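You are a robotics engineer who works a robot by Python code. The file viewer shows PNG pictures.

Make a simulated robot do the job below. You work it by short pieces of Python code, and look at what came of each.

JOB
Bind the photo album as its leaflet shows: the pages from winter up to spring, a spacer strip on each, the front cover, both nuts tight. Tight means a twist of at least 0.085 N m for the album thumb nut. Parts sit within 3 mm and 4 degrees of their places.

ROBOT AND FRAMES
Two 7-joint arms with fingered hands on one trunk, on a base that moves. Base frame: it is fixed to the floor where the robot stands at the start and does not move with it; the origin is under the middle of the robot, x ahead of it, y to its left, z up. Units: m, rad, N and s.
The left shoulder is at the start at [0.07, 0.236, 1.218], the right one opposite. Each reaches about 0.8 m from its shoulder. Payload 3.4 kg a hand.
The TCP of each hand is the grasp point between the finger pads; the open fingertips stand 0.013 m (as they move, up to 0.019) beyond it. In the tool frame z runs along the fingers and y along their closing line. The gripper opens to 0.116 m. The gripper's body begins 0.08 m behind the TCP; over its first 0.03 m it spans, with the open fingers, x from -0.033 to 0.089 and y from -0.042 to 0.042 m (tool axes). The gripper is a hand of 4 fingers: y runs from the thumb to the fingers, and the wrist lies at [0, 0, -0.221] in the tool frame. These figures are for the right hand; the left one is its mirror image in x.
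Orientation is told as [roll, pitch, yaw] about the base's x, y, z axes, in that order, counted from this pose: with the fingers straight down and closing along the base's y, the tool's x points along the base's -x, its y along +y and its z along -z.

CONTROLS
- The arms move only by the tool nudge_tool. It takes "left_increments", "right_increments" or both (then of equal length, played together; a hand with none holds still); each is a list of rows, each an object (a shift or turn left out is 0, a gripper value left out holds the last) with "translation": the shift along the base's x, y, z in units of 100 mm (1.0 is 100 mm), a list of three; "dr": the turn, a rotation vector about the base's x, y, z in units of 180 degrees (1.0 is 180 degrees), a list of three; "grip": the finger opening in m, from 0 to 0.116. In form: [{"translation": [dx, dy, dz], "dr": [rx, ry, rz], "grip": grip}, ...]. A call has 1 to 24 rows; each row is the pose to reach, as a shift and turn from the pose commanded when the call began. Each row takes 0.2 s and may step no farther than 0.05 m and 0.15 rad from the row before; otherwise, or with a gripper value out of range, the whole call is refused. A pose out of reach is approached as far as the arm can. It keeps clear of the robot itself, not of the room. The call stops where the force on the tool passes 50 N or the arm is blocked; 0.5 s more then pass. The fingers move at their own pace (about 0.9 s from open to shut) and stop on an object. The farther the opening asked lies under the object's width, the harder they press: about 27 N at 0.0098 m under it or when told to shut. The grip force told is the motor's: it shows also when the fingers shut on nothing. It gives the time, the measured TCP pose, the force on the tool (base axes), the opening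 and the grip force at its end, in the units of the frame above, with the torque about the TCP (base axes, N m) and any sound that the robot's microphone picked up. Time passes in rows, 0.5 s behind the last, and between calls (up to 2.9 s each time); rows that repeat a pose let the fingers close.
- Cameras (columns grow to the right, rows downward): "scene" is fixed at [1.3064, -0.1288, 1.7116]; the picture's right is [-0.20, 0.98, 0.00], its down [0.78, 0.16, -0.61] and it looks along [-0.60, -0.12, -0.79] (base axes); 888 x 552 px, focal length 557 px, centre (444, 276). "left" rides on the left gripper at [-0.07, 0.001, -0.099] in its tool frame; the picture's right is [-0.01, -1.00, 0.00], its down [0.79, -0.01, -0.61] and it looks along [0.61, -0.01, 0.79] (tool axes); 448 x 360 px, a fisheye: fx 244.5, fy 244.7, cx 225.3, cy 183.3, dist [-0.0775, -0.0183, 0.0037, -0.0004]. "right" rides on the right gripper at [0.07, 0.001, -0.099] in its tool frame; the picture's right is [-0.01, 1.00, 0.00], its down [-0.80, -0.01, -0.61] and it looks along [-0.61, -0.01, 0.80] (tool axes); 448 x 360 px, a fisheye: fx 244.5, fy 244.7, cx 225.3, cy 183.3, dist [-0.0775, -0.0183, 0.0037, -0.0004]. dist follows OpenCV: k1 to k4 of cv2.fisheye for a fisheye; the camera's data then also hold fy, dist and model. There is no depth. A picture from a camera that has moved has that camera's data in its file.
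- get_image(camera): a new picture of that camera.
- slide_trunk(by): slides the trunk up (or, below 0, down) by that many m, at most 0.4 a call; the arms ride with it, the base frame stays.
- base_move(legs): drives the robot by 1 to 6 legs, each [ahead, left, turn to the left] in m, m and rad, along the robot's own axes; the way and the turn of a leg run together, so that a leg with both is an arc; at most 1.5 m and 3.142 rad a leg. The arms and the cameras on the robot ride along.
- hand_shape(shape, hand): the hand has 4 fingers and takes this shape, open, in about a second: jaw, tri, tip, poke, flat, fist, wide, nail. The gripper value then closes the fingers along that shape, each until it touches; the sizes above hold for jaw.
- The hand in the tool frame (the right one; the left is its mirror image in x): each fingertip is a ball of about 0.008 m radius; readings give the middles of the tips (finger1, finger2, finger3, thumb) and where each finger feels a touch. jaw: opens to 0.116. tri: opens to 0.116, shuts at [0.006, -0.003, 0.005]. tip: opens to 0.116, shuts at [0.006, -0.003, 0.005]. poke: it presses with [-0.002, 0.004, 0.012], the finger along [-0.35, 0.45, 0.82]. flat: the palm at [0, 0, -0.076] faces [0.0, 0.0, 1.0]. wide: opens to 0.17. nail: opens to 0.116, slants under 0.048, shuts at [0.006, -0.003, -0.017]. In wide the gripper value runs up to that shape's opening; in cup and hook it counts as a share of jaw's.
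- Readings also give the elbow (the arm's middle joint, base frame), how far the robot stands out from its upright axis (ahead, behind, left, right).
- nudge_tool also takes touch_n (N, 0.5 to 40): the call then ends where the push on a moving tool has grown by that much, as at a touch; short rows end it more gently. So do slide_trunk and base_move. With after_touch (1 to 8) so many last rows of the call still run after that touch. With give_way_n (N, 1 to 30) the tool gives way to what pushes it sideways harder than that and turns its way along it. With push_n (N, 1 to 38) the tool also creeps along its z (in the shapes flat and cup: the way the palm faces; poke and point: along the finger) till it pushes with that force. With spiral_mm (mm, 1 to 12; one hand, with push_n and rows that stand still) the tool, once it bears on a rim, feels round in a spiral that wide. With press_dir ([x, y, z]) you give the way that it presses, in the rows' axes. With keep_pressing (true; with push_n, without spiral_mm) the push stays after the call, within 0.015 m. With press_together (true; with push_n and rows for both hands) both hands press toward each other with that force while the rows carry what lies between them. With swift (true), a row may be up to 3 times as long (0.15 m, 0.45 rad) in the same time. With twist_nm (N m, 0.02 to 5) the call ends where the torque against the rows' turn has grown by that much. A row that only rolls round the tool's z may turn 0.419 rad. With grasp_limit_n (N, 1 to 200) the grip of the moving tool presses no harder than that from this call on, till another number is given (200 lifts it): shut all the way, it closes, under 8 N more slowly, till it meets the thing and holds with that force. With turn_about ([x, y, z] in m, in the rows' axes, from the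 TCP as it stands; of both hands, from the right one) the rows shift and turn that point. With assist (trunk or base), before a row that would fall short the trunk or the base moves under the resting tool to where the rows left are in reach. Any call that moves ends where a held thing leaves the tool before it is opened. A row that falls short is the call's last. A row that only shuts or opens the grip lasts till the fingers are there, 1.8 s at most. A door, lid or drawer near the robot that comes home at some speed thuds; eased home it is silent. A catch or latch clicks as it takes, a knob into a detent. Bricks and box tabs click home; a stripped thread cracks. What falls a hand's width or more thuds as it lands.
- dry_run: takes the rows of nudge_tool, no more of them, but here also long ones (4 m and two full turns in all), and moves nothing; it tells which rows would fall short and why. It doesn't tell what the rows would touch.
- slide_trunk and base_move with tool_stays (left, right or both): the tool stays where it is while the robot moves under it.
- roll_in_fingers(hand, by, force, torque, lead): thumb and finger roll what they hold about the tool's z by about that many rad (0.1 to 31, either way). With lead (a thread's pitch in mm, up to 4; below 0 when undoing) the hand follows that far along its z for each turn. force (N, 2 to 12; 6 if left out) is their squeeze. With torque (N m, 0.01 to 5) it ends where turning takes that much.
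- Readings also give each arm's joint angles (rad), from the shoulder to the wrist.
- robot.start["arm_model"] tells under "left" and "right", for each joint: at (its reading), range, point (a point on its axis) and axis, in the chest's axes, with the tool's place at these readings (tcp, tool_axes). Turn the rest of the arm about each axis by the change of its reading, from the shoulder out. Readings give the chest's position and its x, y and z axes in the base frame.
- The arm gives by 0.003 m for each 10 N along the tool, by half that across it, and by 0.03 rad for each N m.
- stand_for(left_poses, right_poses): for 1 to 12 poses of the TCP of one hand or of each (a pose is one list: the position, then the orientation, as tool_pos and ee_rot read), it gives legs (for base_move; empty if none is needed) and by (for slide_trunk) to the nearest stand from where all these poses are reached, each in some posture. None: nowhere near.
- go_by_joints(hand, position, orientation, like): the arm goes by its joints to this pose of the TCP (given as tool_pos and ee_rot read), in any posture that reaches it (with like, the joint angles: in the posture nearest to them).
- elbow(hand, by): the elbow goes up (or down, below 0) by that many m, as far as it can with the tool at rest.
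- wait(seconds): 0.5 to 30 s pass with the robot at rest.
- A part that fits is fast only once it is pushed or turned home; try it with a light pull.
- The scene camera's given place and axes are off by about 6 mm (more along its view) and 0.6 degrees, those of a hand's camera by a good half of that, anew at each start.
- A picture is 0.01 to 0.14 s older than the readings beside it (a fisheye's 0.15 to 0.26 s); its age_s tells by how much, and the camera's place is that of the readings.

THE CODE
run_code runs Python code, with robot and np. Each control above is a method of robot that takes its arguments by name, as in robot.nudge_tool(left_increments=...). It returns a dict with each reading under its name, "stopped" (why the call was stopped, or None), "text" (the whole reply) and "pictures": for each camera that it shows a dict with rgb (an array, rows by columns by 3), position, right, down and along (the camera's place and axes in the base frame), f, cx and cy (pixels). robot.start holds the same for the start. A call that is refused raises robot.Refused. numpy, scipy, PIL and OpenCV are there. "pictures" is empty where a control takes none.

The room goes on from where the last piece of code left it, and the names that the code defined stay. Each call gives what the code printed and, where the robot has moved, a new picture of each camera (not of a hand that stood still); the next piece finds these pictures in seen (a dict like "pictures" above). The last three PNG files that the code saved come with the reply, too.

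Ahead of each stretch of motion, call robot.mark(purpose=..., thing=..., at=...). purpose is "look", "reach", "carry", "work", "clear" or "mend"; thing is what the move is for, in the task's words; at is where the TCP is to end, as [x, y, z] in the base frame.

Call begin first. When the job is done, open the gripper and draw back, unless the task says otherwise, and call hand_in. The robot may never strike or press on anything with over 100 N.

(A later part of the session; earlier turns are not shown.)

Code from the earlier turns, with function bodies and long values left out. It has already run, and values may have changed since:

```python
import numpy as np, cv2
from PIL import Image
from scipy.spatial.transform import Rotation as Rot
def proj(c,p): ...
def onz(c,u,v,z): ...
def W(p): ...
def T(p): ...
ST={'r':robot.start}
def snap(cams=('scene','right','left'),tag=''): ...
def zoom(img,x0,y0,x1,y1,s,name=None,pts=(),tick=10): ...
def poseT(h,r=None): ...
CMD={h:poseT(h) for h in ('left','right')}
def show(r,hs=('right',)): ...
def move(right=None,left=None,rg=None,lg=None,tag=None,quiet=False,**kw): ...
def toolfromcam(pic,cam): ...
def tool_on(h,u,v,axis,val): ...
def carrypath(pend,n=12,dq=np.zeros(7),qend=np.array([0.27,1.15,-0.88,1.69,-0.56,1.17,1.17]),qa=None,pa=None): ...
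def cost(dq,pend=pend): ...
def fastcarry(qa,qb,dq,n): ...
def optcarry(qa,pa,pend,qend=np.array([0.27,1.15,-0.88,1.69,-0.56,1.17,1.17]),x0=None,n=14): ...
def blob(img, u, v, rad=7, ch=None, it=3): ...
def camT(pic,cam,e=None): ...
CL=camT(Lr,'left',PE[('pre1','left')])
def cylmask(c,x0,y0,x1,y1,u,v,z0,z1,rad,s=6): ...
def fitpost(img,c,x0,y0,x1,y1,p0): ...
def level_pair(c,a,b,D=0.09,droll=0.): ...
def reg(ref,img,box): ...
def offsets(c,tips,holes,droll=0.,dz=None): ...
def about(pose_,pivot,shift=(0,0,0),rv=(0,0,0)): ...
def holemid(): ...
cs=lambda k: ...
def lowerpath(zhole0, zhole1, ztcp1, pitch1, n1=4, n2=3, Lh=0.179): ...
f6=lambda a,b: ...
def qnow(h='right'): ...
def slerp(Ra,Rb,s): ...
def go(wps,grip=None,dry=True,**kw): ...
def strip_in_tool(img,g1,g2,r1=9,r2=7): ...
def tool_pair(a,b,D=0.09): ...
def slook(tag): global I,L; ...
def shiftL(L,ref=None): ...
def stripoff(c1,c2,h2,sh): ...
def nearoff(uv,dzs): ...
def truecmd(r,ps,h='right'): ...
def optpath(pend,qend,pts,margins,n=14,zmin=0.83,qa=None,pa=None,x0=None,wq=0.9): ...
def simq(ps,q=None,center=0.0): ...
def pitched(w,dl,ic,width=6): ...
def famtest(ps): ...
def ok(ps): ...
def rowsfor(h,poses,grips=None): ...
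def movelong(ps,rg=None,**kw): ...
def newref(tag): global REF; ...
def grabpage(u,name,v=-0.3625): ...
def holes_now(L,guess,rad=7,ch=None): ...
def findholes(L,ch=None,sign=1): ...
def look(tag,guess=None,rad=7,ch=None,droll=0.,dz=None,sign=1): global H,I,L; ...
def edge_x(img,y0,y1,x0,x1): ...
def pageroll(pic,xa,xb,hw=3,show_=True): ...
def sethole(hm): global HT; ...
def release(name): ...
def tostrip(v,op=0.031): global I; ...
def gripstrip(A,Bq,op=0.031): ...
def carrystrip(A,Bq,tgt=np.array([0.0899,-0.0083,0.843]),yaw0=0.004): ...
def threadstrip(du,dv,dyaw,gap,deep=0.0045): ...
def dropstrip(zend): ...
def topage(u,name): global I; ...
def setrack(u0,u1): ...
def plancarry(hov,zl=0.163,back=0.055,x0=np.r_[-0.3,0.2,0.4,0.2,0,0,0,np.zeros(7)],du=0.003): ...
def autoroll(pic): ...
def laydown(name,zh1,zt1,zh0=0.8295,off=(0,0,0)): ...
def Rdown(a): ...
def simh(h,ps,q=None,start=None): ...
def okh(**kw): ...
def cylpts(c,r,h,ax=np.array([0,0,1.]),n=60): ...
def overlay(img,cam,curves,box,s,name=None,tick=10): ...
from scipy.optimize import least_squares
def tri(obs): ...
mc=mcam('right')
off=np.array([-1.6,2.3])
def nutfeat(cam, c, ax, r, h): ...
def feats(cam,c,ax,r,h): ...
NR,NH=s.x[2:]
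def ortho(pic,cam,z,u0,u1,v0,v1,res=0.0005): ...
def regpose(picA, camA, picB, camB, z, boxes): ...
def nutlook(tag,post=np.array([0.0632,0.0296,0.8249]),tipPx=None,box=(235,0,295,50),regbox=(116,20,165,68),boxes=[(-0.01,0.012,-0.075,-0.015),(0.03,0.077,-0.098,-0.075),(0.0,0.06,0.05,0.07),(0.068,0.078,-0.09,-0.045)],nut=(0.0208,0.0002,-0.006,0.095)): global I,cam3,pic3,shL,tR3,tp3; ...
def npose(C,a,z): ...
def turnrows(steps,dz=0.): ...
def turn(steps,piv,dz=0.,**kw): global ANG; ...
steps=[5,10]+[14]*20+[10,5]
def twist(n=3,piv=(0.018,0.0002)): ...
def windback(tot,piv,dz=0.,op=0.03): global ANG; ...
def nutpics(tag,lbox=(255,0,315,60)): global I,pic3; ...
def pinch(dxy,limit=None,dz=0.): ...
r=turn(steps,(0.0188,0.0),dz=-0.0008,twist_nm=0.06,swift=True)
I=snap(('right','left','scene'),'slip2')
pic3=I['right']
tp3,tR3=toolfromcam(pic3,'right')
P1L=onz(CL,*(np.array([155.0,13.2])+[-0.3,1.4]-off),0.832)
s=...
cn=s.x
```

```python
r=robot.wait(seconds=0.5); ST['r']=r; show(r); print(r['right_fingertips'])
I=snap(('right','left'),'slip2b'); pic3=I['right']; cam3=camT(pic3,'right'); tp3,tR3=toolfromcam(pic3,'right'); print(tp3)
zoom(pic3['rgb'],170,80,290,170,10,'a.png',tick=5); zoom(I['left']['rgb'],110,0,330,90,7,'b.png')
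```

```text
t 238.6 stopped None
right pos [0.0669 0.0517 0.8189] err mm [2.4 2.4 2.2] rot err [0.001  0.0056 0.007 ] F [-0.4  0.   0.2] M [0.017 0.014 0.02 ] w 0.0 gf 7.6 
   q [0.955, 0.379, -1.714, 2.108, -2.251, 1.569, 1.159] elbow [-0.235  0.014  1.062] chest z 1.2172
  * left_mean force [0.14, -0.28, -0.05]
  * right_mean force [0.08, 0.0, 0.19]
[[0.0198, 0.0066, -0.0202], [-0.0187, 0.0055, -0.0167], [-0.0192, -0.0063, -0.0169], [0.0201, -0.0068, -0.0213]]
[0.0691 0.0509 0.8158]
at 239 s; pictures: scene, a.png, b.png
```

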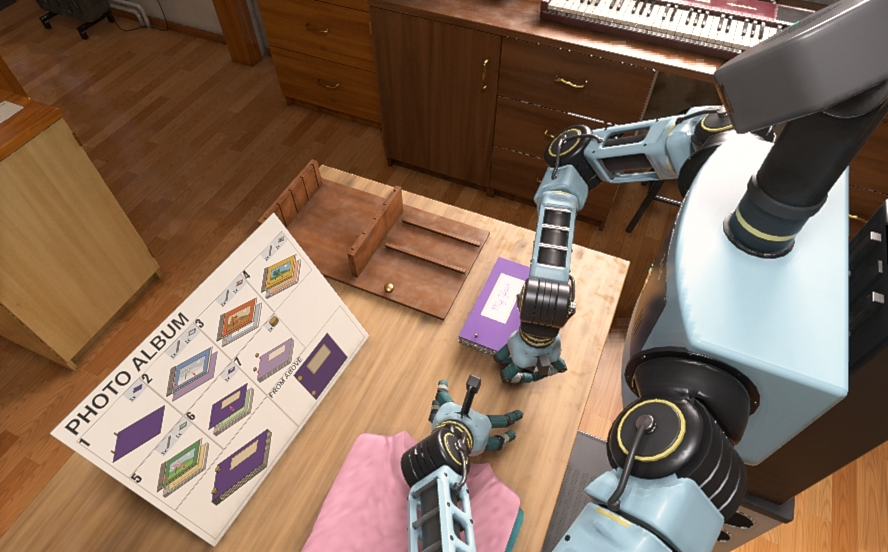

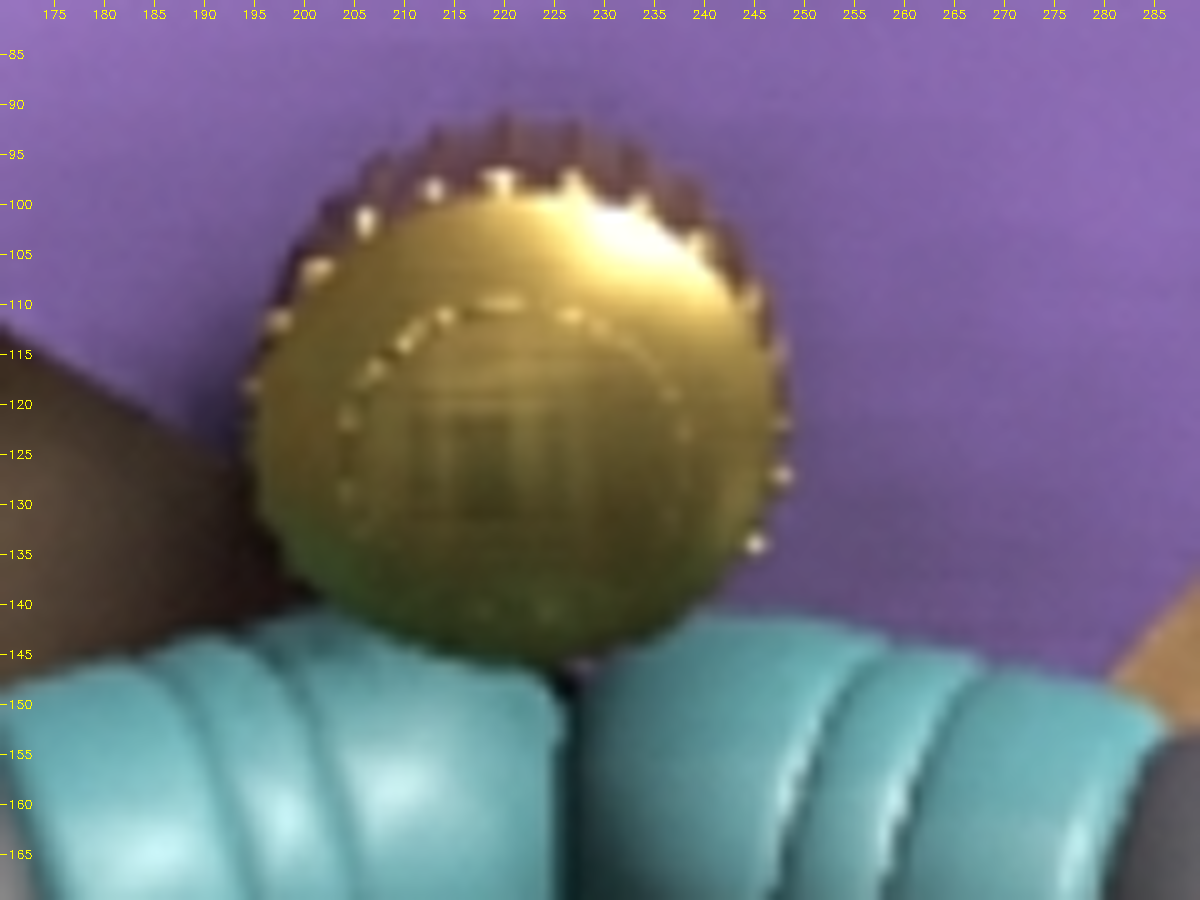

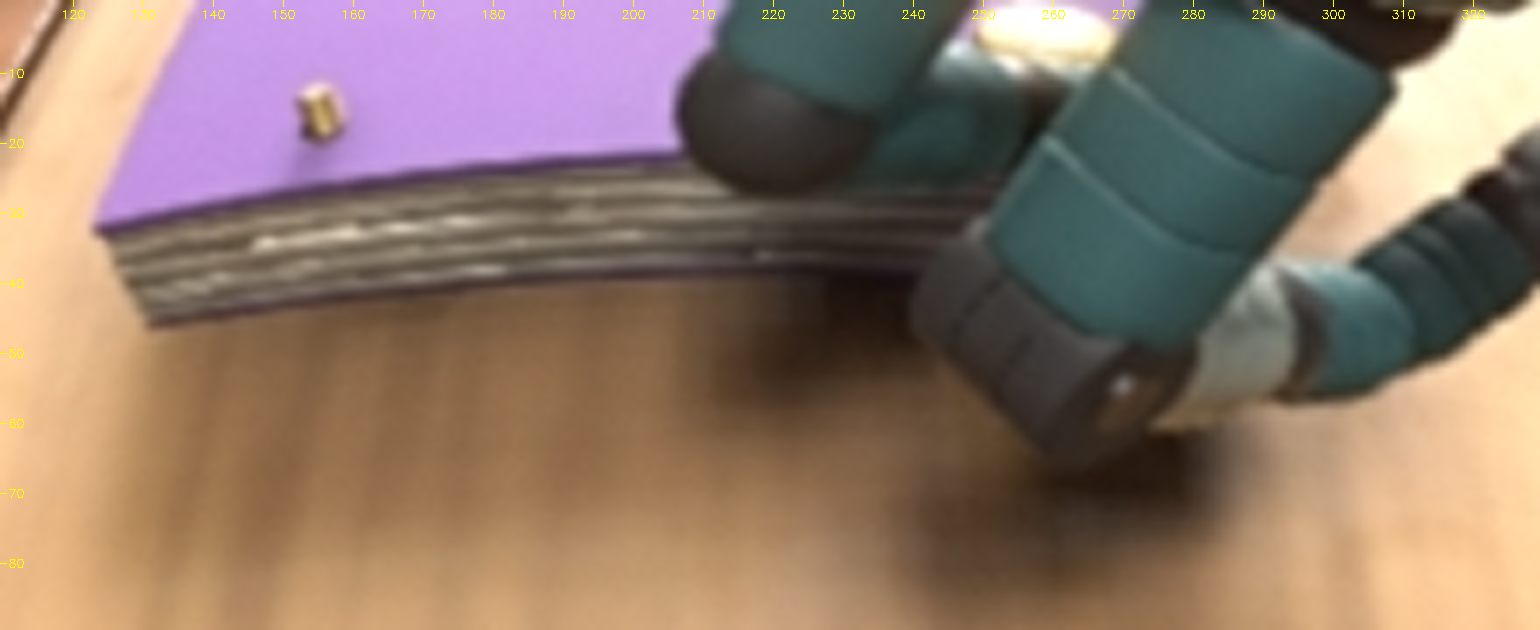

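```python
s=least_squares(lambda x:feats(mc,np.array(x),np.array([0,0,-1.]),NR,NH)[[0,1,3,4]]-[91.5,97.5,194.3,248.3],[0.033,-0.007,-0.008],x_scale=1e-3); print(s.x.round(4),s.fun.round(1)); cn=s.x
pr,Rr=poseT('right'); ANG=np.degrees(np.arctan2(Rr[1,0],Rr[0,0]))%360
# the stop set the commanded pose to the measured one, tilt included
CMD['right']=(pr-[0.0023,0.002,0.0012],Rot.from_rotvec([0.002,0.002,0]).as_matrix().T@Rr)
p0,R0c=CMD['right']; C=p0+R0c@cn; print(C,ANG)
PIN=np.array([0.018,0,0])
back=-R0c[:,0]*0.0015
ps=[(p0+back,R0c)]*2; pin0=p0+back+R0c@PIN
tot=420-ANG; st=np.r_[5,12,20,[(tot-57)/6]*6,14,6]; print(st)
for i,t in enumerate(np.cumsum(st)):
    f=min(1,(i+1)/3); ps.append(npose(pin0+(C-pin0)*f,ANG+t,p0[2]+(0.851-p0[2])*min(1,(i+1)/7)))
print(okh(right=ps))
robot.mark(purpose='mend',thing='thumb nut',at=W(npose(C,420,0.839)[0]).tolist())
r=move(right=ps,rg=[0.034]*len(ps),swift=True); ANG=420.
r=robot.hand_shape(shape='jaw',hand='right'); ST['r']=r; show(r); print(r['right_fingertips'])
I=snap(('right','left'),'jawhov'); pic3=I['right']
zoom(pic3['rgb'],170,70,290,170,10,'a.png',tick=5); zoom(I['left']['rgb'],110,0,330,90,7,'b.png')
```

```text
[ 0.0338 -0.002  -0.0095] [ 0. -0. -0.  0.]
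[0.0381 0.0286 0.8273] 215.15994556912827
[ 5.   12.   20.   24.64 24.64 24.64 24.64 24.64 24.64 14.    6.  ]
ok
t 241.6 stopped None
right pos [0.0316 0.0146 0.8518] err mm [2.4 1.6 0.8] rot err [ 0.003  -0.0029 -0.006 ] F [-1.2  0.1  0.2] M [-0.027 -0.016  0.03 ] w 0.0339 gf 0.1 
   q [1.578, 0.391, -2.086, 2.187, -1.88, 1.154, -2.323] elbow [-0.243 -0.035  1.205] chest z 1.2166
  * right joints allow a turn about the tool's z of [5.934, -0.698]
t 242.5 stopped None
right pos [0.0313 0.0146 0.8518] err mm [2.2 1.7 0.8] rot err [ 0.003  -0.0029 -0.008 ] F [ 0.1 -0.3 -0.1] M [0.029 0.007 0.   ] w 0.1156 gf 0.1 
   q [1.578, 0.391, -2.086, 2.187, -1.88, 1.154, -2.321] elbow [-0.243 -0.035  1.205] chest z 1.2166
[[0.0197, 0.065, 0.0051], [-0.0191, 0.0648, 0.0044], [-0.0185, -0.0654, 0.0058], [0.0197, -0.0644, 0.0047]]
at 242 s; pictures: scene, right, a.png, b.png
```

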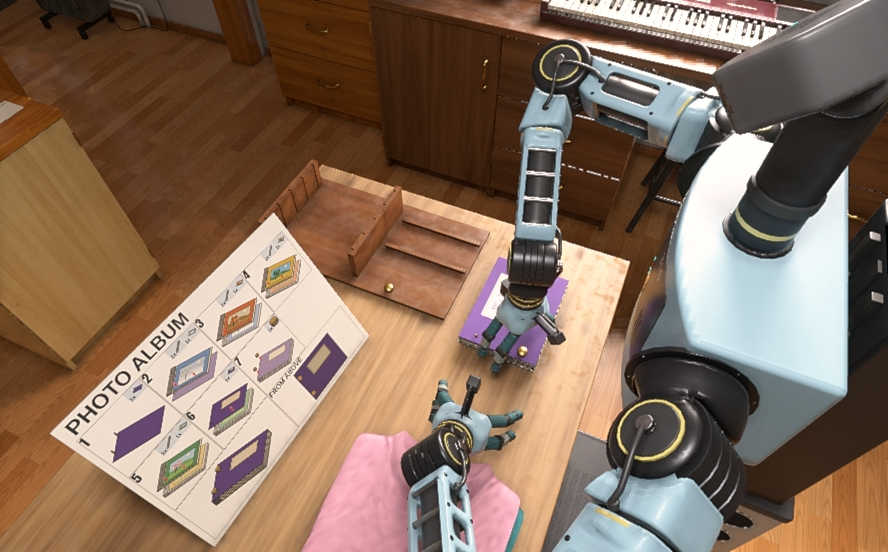

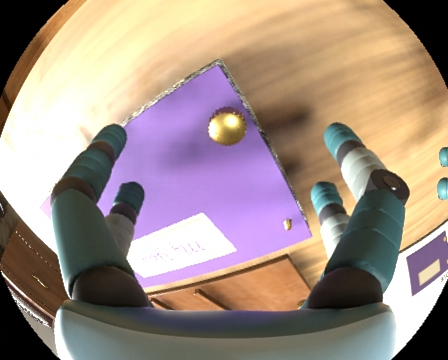

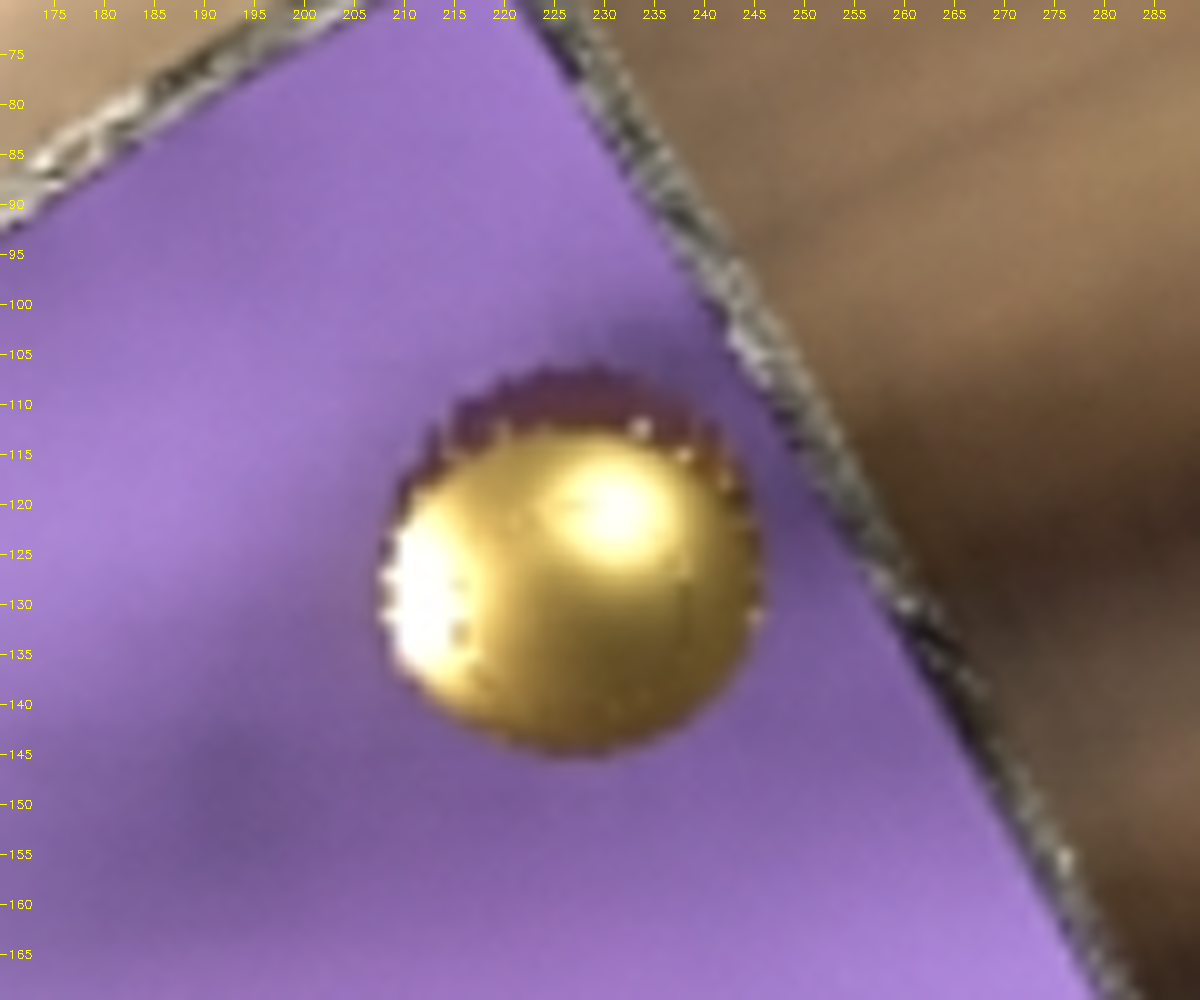

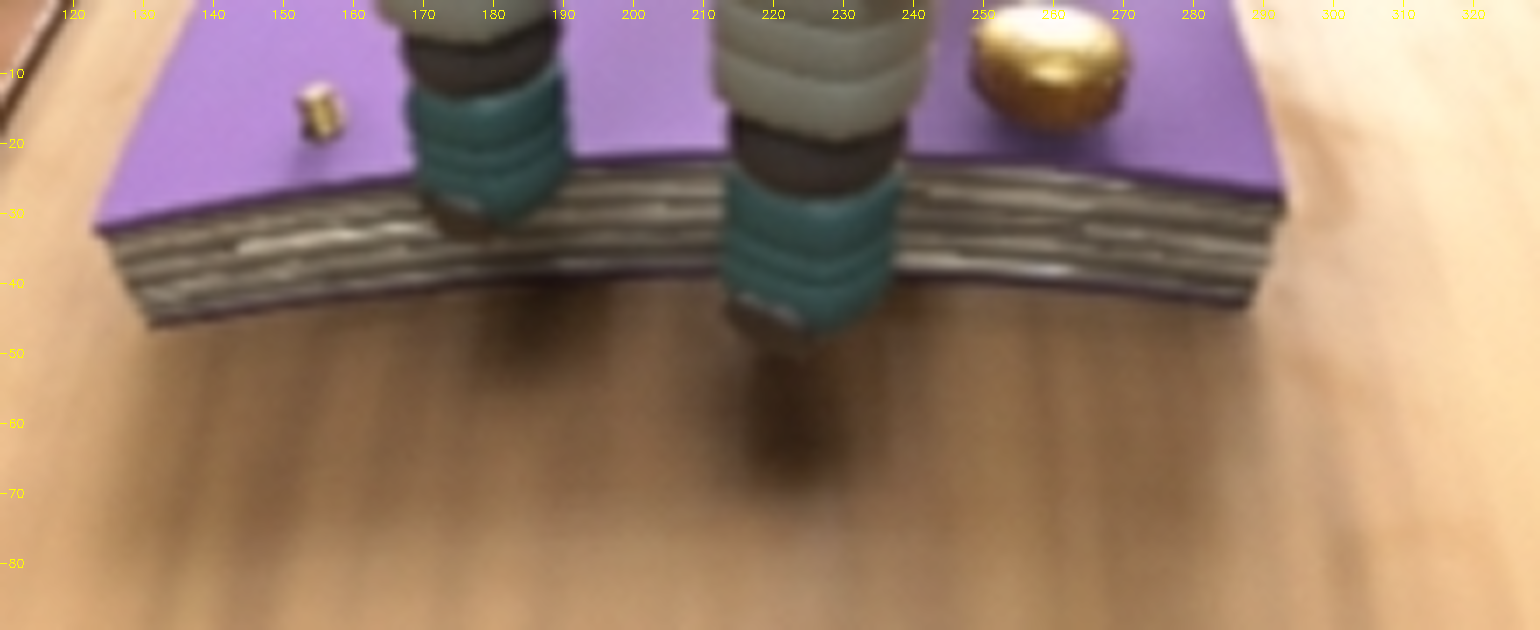

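```python
def lfit(img,p1px,e1,e2,rim,name='b.png',box=(240,0,280,35),other=+1,gaps=(0,0.002,0.004),sh=(-0.3,1.4)):
    c=dict(CL,cx=CL['cx']+off[0]-sh[0],cy=CL['cy']+off[1]-sh[1])
    b1=onz(c,*p1px,0.825); a=onz(c,*e1,0.825); b=onz(c,*e2,0.825); d=(b-a)/np.linalg.norm(b-a); b2=b1+other*0.09*d
    print('post base',b1,'other',b2,'edge len',np.linalg.norm(b-a).round(4),'to edge',np.cross(a-b1,d)[2].round(4))
    cv=[]
    for g,col in zip(gaps,((255,0,0),(0,255,0),(0,255,255))):
        A=nutfeat(0,b2+[0,0,g],np.array([0,0,1.]),0.0095,0)[0]; cv.append((A,col)); print(g,proj(c,A)[:,1].max().round(1),end='; ')
    overlay(img,c,cv,box,22,name,tick=2)
lfit(I['left']['rgb'],(156.0,17.5),(122.8,31.8),(293.0,26.4),18.3)
zoom(I['left']['rgb'],118,5,168,45,22,'c.png',tick=2)
s=least_squares(lambda x:feats(mc,np.array(x),np.array([0,0,-1.]),NR,NH)-[106,112,145.3,207.7,246],[0.02,0,0.02],x_scale=1e-3); print(s.x.round(4),s.fun.round(1)); cn=s.x
for zc in (0.024,0.026,0.028):
    c0=tool_on('right',217.7,64.5,2,zc); c1=tool_on('right',310.5,237.5,2,zc); h1=tool_on('right',286.5,221.5,2,zc); ds=(c1-c0)/np.linalg.norm(c1-c0)
    print(zc,'width',np.linalg.norm(c1-c0).round(4),'nut->spine',np.cross(cn-c0,ds)[2].round(4),'along',((cn-c0)@ds).round(4))
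Image.fromarray(np.hstack([zoom(pic3['rgb'],200,50,240,90,15,tick=5),zoom(pic3['rgb'],275,205,315,245,15,tick=5)])).save('a.png')
```

```text
post base [ 0.0377 -0.0588  0.825 ] other [0.0376 0.0312 0.825 ] edge len 0.1482 to edge 0.0125
0 20.3; 0.002 18.8; 0.004 17.4; [ 0.0163 -0.0001  0.0235] [ 0.4 -0.6  0.2  0.2 -0.2]
0.024 width 0.1494 nut->spine -0.0123 along 0.0308
0.026 width 0.1518 nut->spine -0.012 along 0.0306
0.028 width 0.1543 nut->spine -0.0118 along 0.0303
at 242 s; pictures: b.png, c.png, a.png
```

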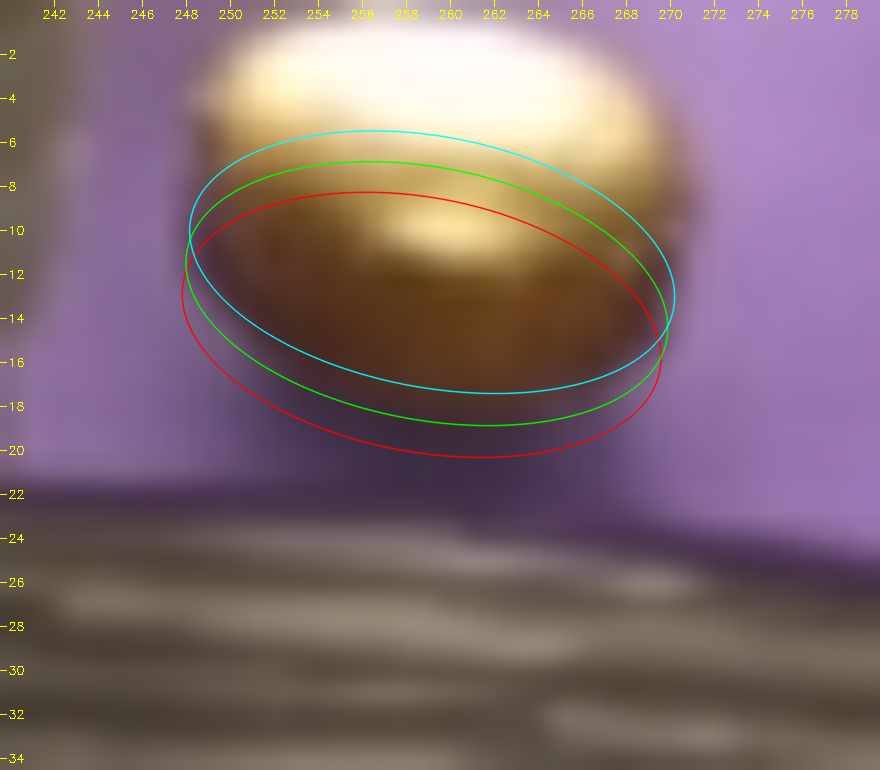

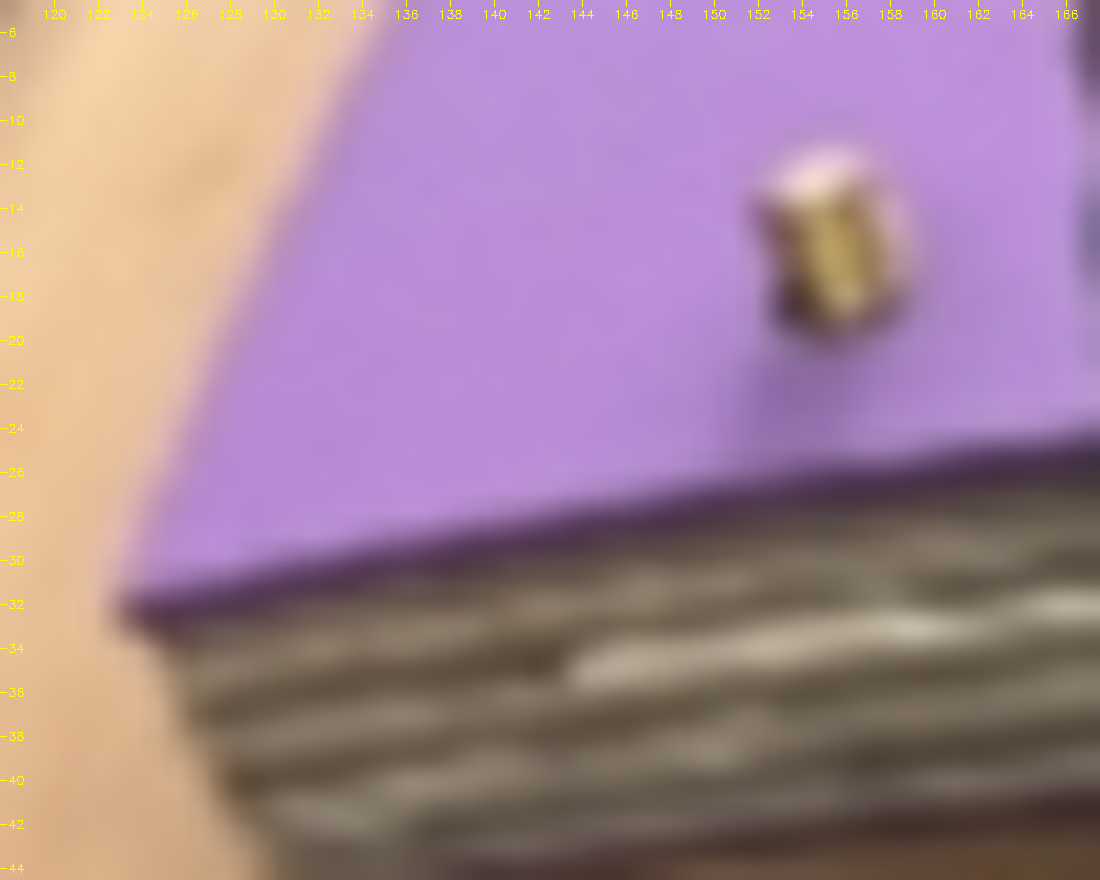

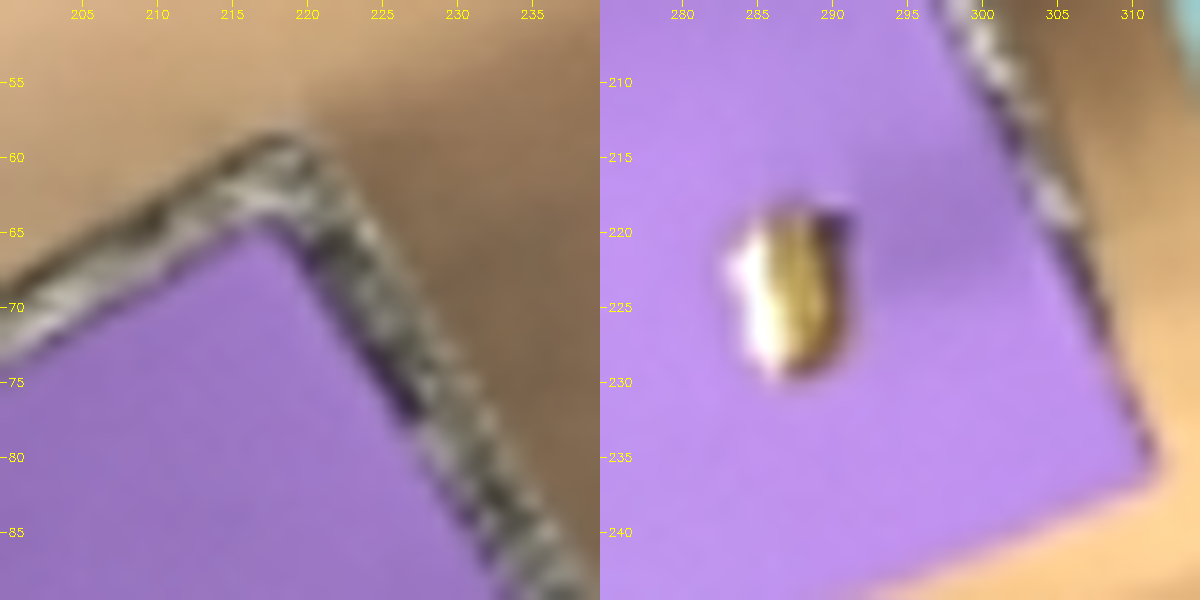

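```python
p,R=CMD['right']; q=p+R@np.array([-0.0017,0,0]); 
ps=[(np.r_[q[:2],z],R) for z in (0.849,0.846,0.842,0.8387)]
r=move(right=ps,rg=[0.08,0.05,0.028,0.028]); print(r['right_fingertips'])
def jawpics(tag,zb=0.0115):
    global I,pic3
    I=snap(('right','left'),tag); pic3=I['right']
    A,B=nutfeat(mc,np.array([0.018,0,zb]),np.array([0,0,-1.]),NR,NH); cv=[(A,(255,0,0)),(B,(0,255,0))]
    for tip in ST['r']['right_fingertips'][::3]:
        tip=np.array(tip); d=tip-mc['position']; d/=np.linalg.norm(d); e1=np.cross(d,[0,0,1]); e1/=np.linalg.norm(e1); e2=np.cross(d,e1); an=np.linspace(0,2*np.pi,40)
        cv.append((tip+0.008*(np.outer(np.cos(an),e1)+np.outer(np.sin(an),e2)),(0,255,255)))
    overlay(pic3['rgb'],mc,cv,(165,90,290,180),10,'a.png',tick=5); zoom(I['left']['rgb'],110,0,330,90,7,'b.png')
jawpics('jawlow')
```

```text
t 243.9 stopped None
right pos [0.0299 0.0134 0.8407] err mm [1.6 1.9 2. ] rot err [ 0.001   0.0017 -0.0079] F [-1.  1.  4.] M [0.004 0.165 0.   ] w 0.0355 gf 0.7 
   q [1.555, 0.382, -2.105, 2.161, -1.906, 1.14, -2.325] elbow [-0.239 -0.035  1.197] chest z 1.2167
  * right_touch [None, [-0.0198, 0.0343, 0.0139], [-0.0193, -0.0303, 0.0138], None]
  * right joints allow a turn about the tool's z of [6.109, -0.698]
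[[0.0183, 0.0244, 0.0047], [-0.0195, 0.0312, 0.0044], [-0.0194, -0.0278, 0.0051], [0.0191, -0.0234, 0.0048]]
at 244 s; pictures: scene, right, a.png, b.png
```

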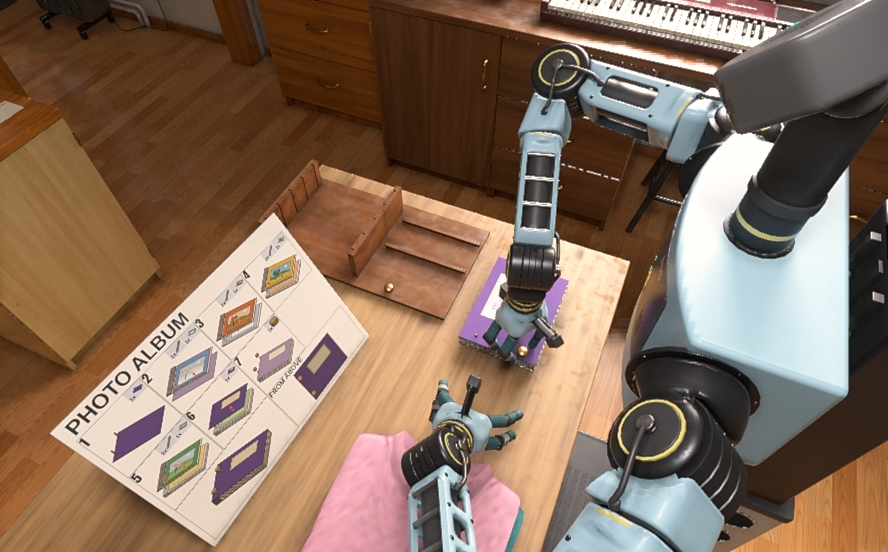

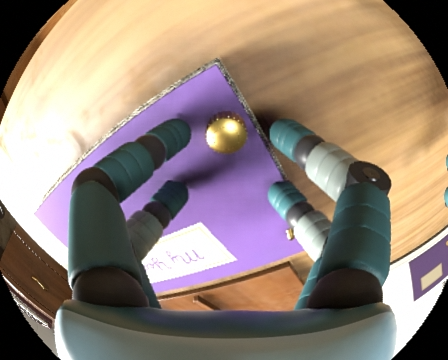

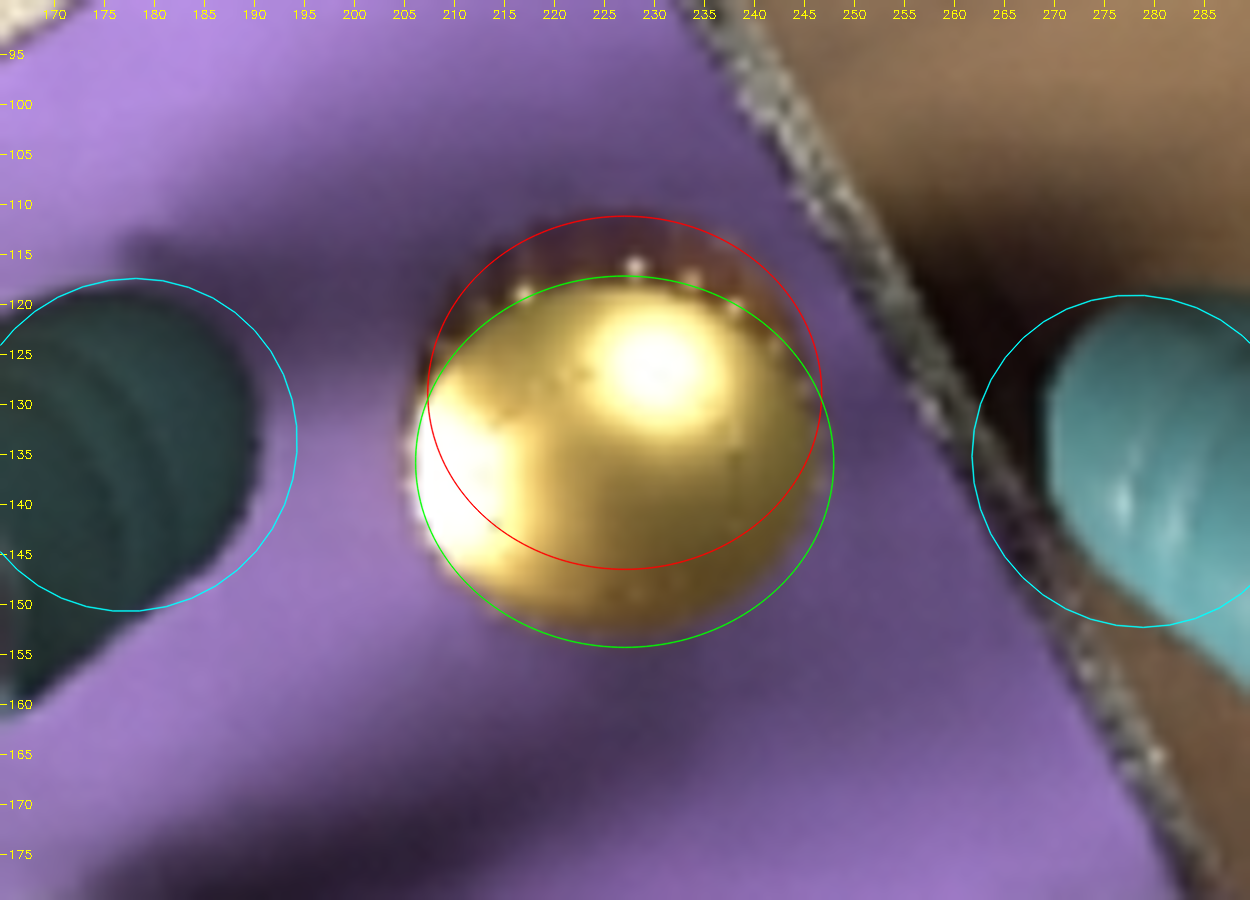

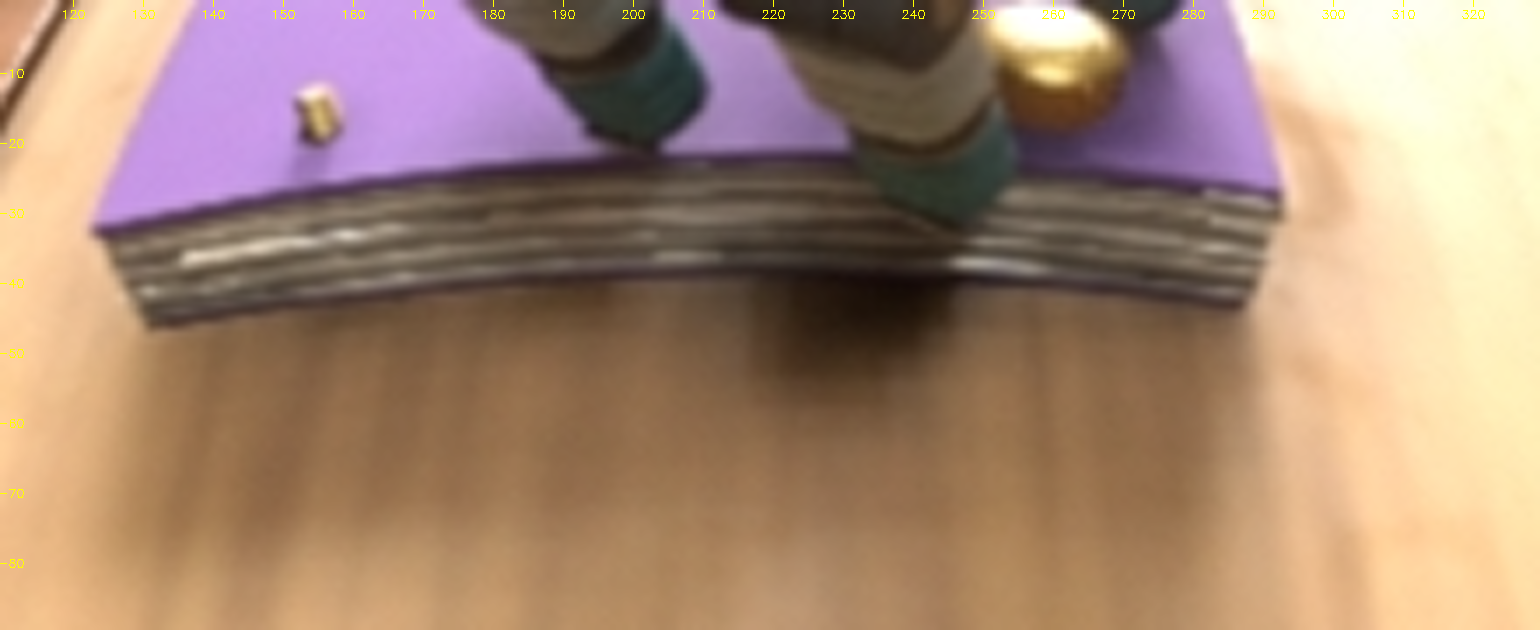

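```python
PJ=np.array([0.0185,0,0.005]); TILT=Rot.from_euler('y',-np.arctan2(0.019,0.226)).as_matrix()
def jpose(c,a): R=Rdown(a)@TILT; return np.array(c)-R@PJ,R
p,R=CMD['right']; CJ=p+R@PJ; CJ[2]=0.8360; print(CJ)
tg=jpose(CJ,ANG)
r=move(right=[(0.5*(p+tg[0])+[0,0,0.0005],slerp(R,tg[1],0.5)),tg,tg],rg=[0.028,0.026,0.026]); print(r['right_fingertips'])
def jawpics(tag,zb=0.0125):
    global I,pic3
    I=snap(('right','left'),tag); pic3=I['right']; ax=TILT.T@np.array([0,0,-1.])
    A,B=nutfeat(mc,PJ-ax*(zb-0.005),ax,NR,NH); cv=[(A,(255,0,0)),(B,(0,255,0))]
    overlay(pic3['rgb'],mc,cv,(165,90,290,180),10,'a.png',tick=5); zoom(I['left']['rgb'],110,0,330,90,7,'b.png')
jawpics('jawtilt')
```

```text
[0.0375 0.0275 0.836 ]
t 244.7 stopped stopped in row 1 (right hand): the held thing left the tool; the commanded pose is now the measured one
right pos [0.0303 0.0126 0.8403] err mm [ 1.8  0.7 -2.2] rot err [ 0.0744 -0.0388 -0.0101] F [ 0.3 -0.7  0.3] M [0.044 0.031 0.06 ] w 0.0218 gf 8.2 
   q [1.553, 0.379, -2.105, 2.159, -1.904, 1.141, -2.323] elbow [-0.237 -0.038  1.199] chest z 1.2166
  * right_touch [[0.0173, 0.009, 0.003], None, None, [0.0202, -0.0101, 0.0031]]
  * right joints allow a turn about the tool's z of [6.109, -0.698]
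  * stopped in row 1 (right hand) the held thing left the tool; the commanded pose is now the measured one
[[0.0195, 0.0141, 0.0035], [-0.019, 0.0128, 0.0009], [-0.0188, -0.0095, 0.001], [0.0192, -0.0144, 0.0036]]
at 245 s; pictures: scene, right, a.png, b.png
```

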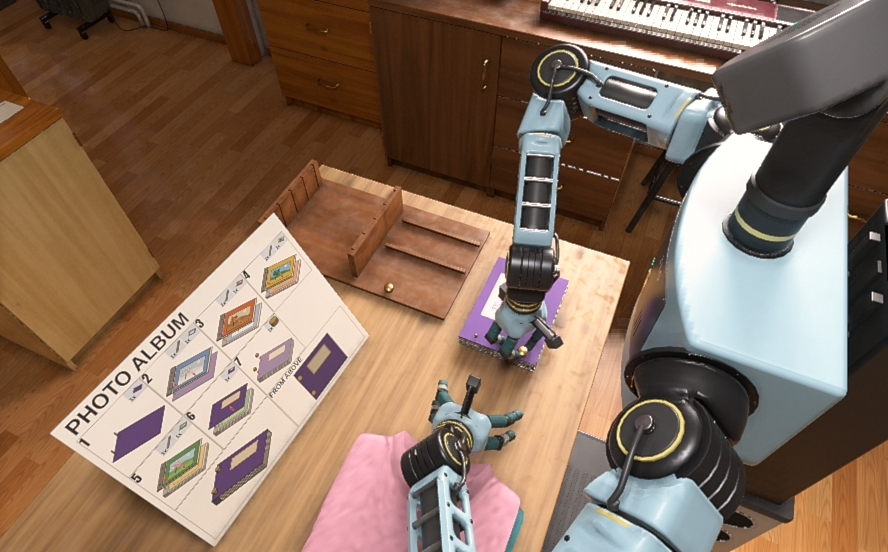

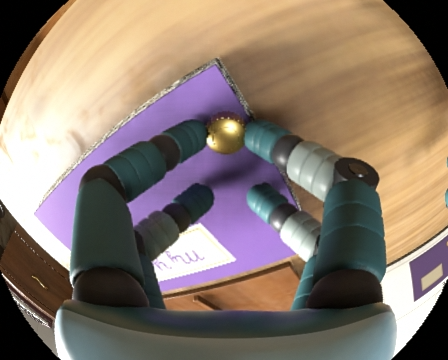

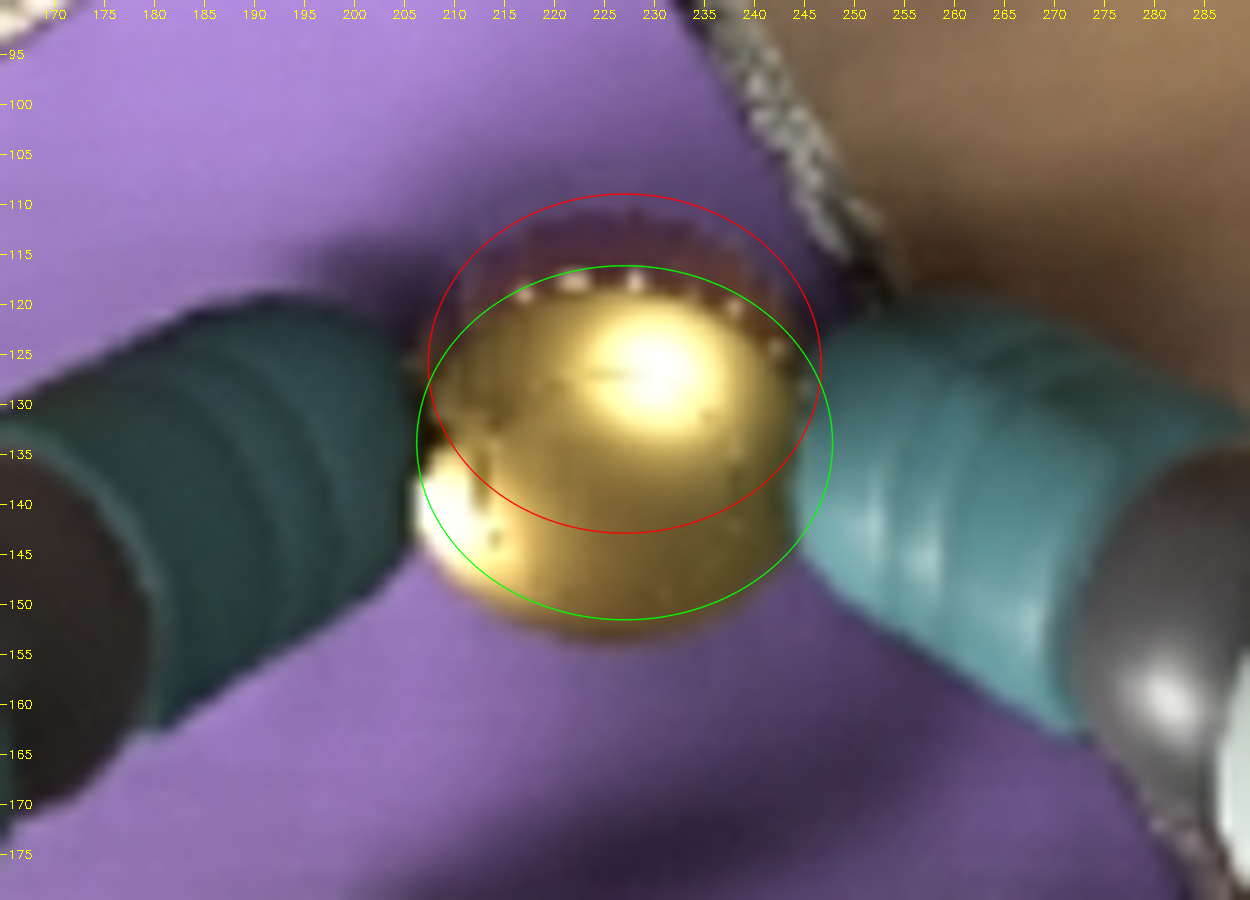

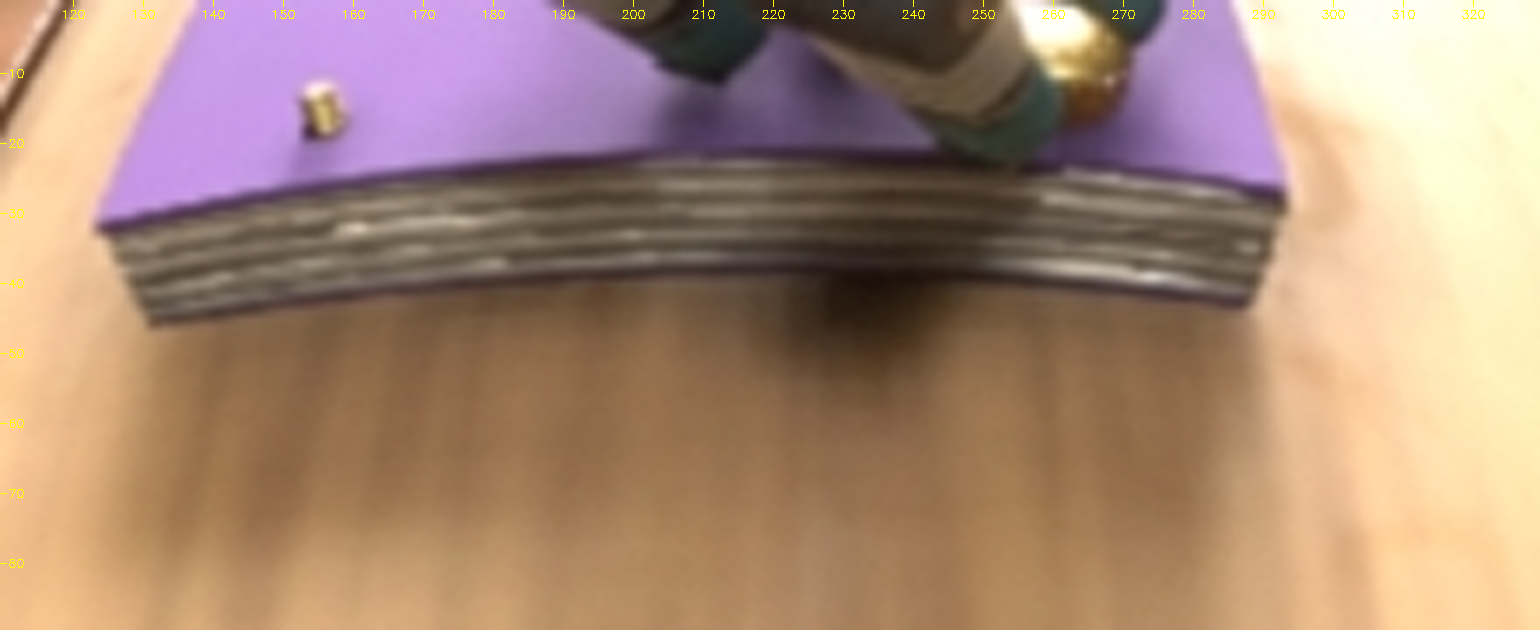

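```python
def resync(dp=(0.0018,0.0012,0.0005)):
    global ANG
    pr,Rr=poseT('right'); a=np.degrees(np.arctan2(Rr[1,0],Rr[0,0])); ANG=a+360*np.round((ANG-a)/360)
    CMD['right']=(pr-np.array(dp),Rr)
resync(); PJ=np.array([0.0185,0,0.0035])
p,R=CMD['right']; CJ=p+R@PJ; print(CJ,ANG)
tg=jpose(CJ,ANG); Rm=slerp(R,tg[1],0.5)
r=move(right=[(CJ-Rm@PJ,Rm),tg,tg],rg=[0.0]*3,grasp_limit_n=200); print(r['right_fingertips'])
jawpics('jawtilt2')
```

```text
[0.0379 0.0273 0.8363] 419.43001685257053
t 245.9 stopped None
right pos [0.0306 0.0138 0.8406] err mm [ 2.   2.1 -0.7] rot err [-0.0003 -0.0022  0.0042] F [ 0.3 -0.3 -2.8] M [-0.046  0.02   0.02 ] w 0.0163 gf 26.7 
   q [1.562, 0.326, -2.117, 2.185, -1.977, 1.199, -2.222] elbow [-0.224 -0.039  1.196] chest z 1.2166
  * right_touch [[0.0179, 0.0092, 0.0034], None, None, [0.0186, -0.0091, 0.0026]]
  * right joints allow a turn about the tool's z of [5.934, -0.873]
[[0.0187, 0.0135, 0.003], [-0.0193, 0.006, -0.0001], [-0.0189, -0.0028, -0.0011], [0.0189, -0.0129, 0.0034]]
at 246 s; pictures: scene, right, a.png, b.png
```

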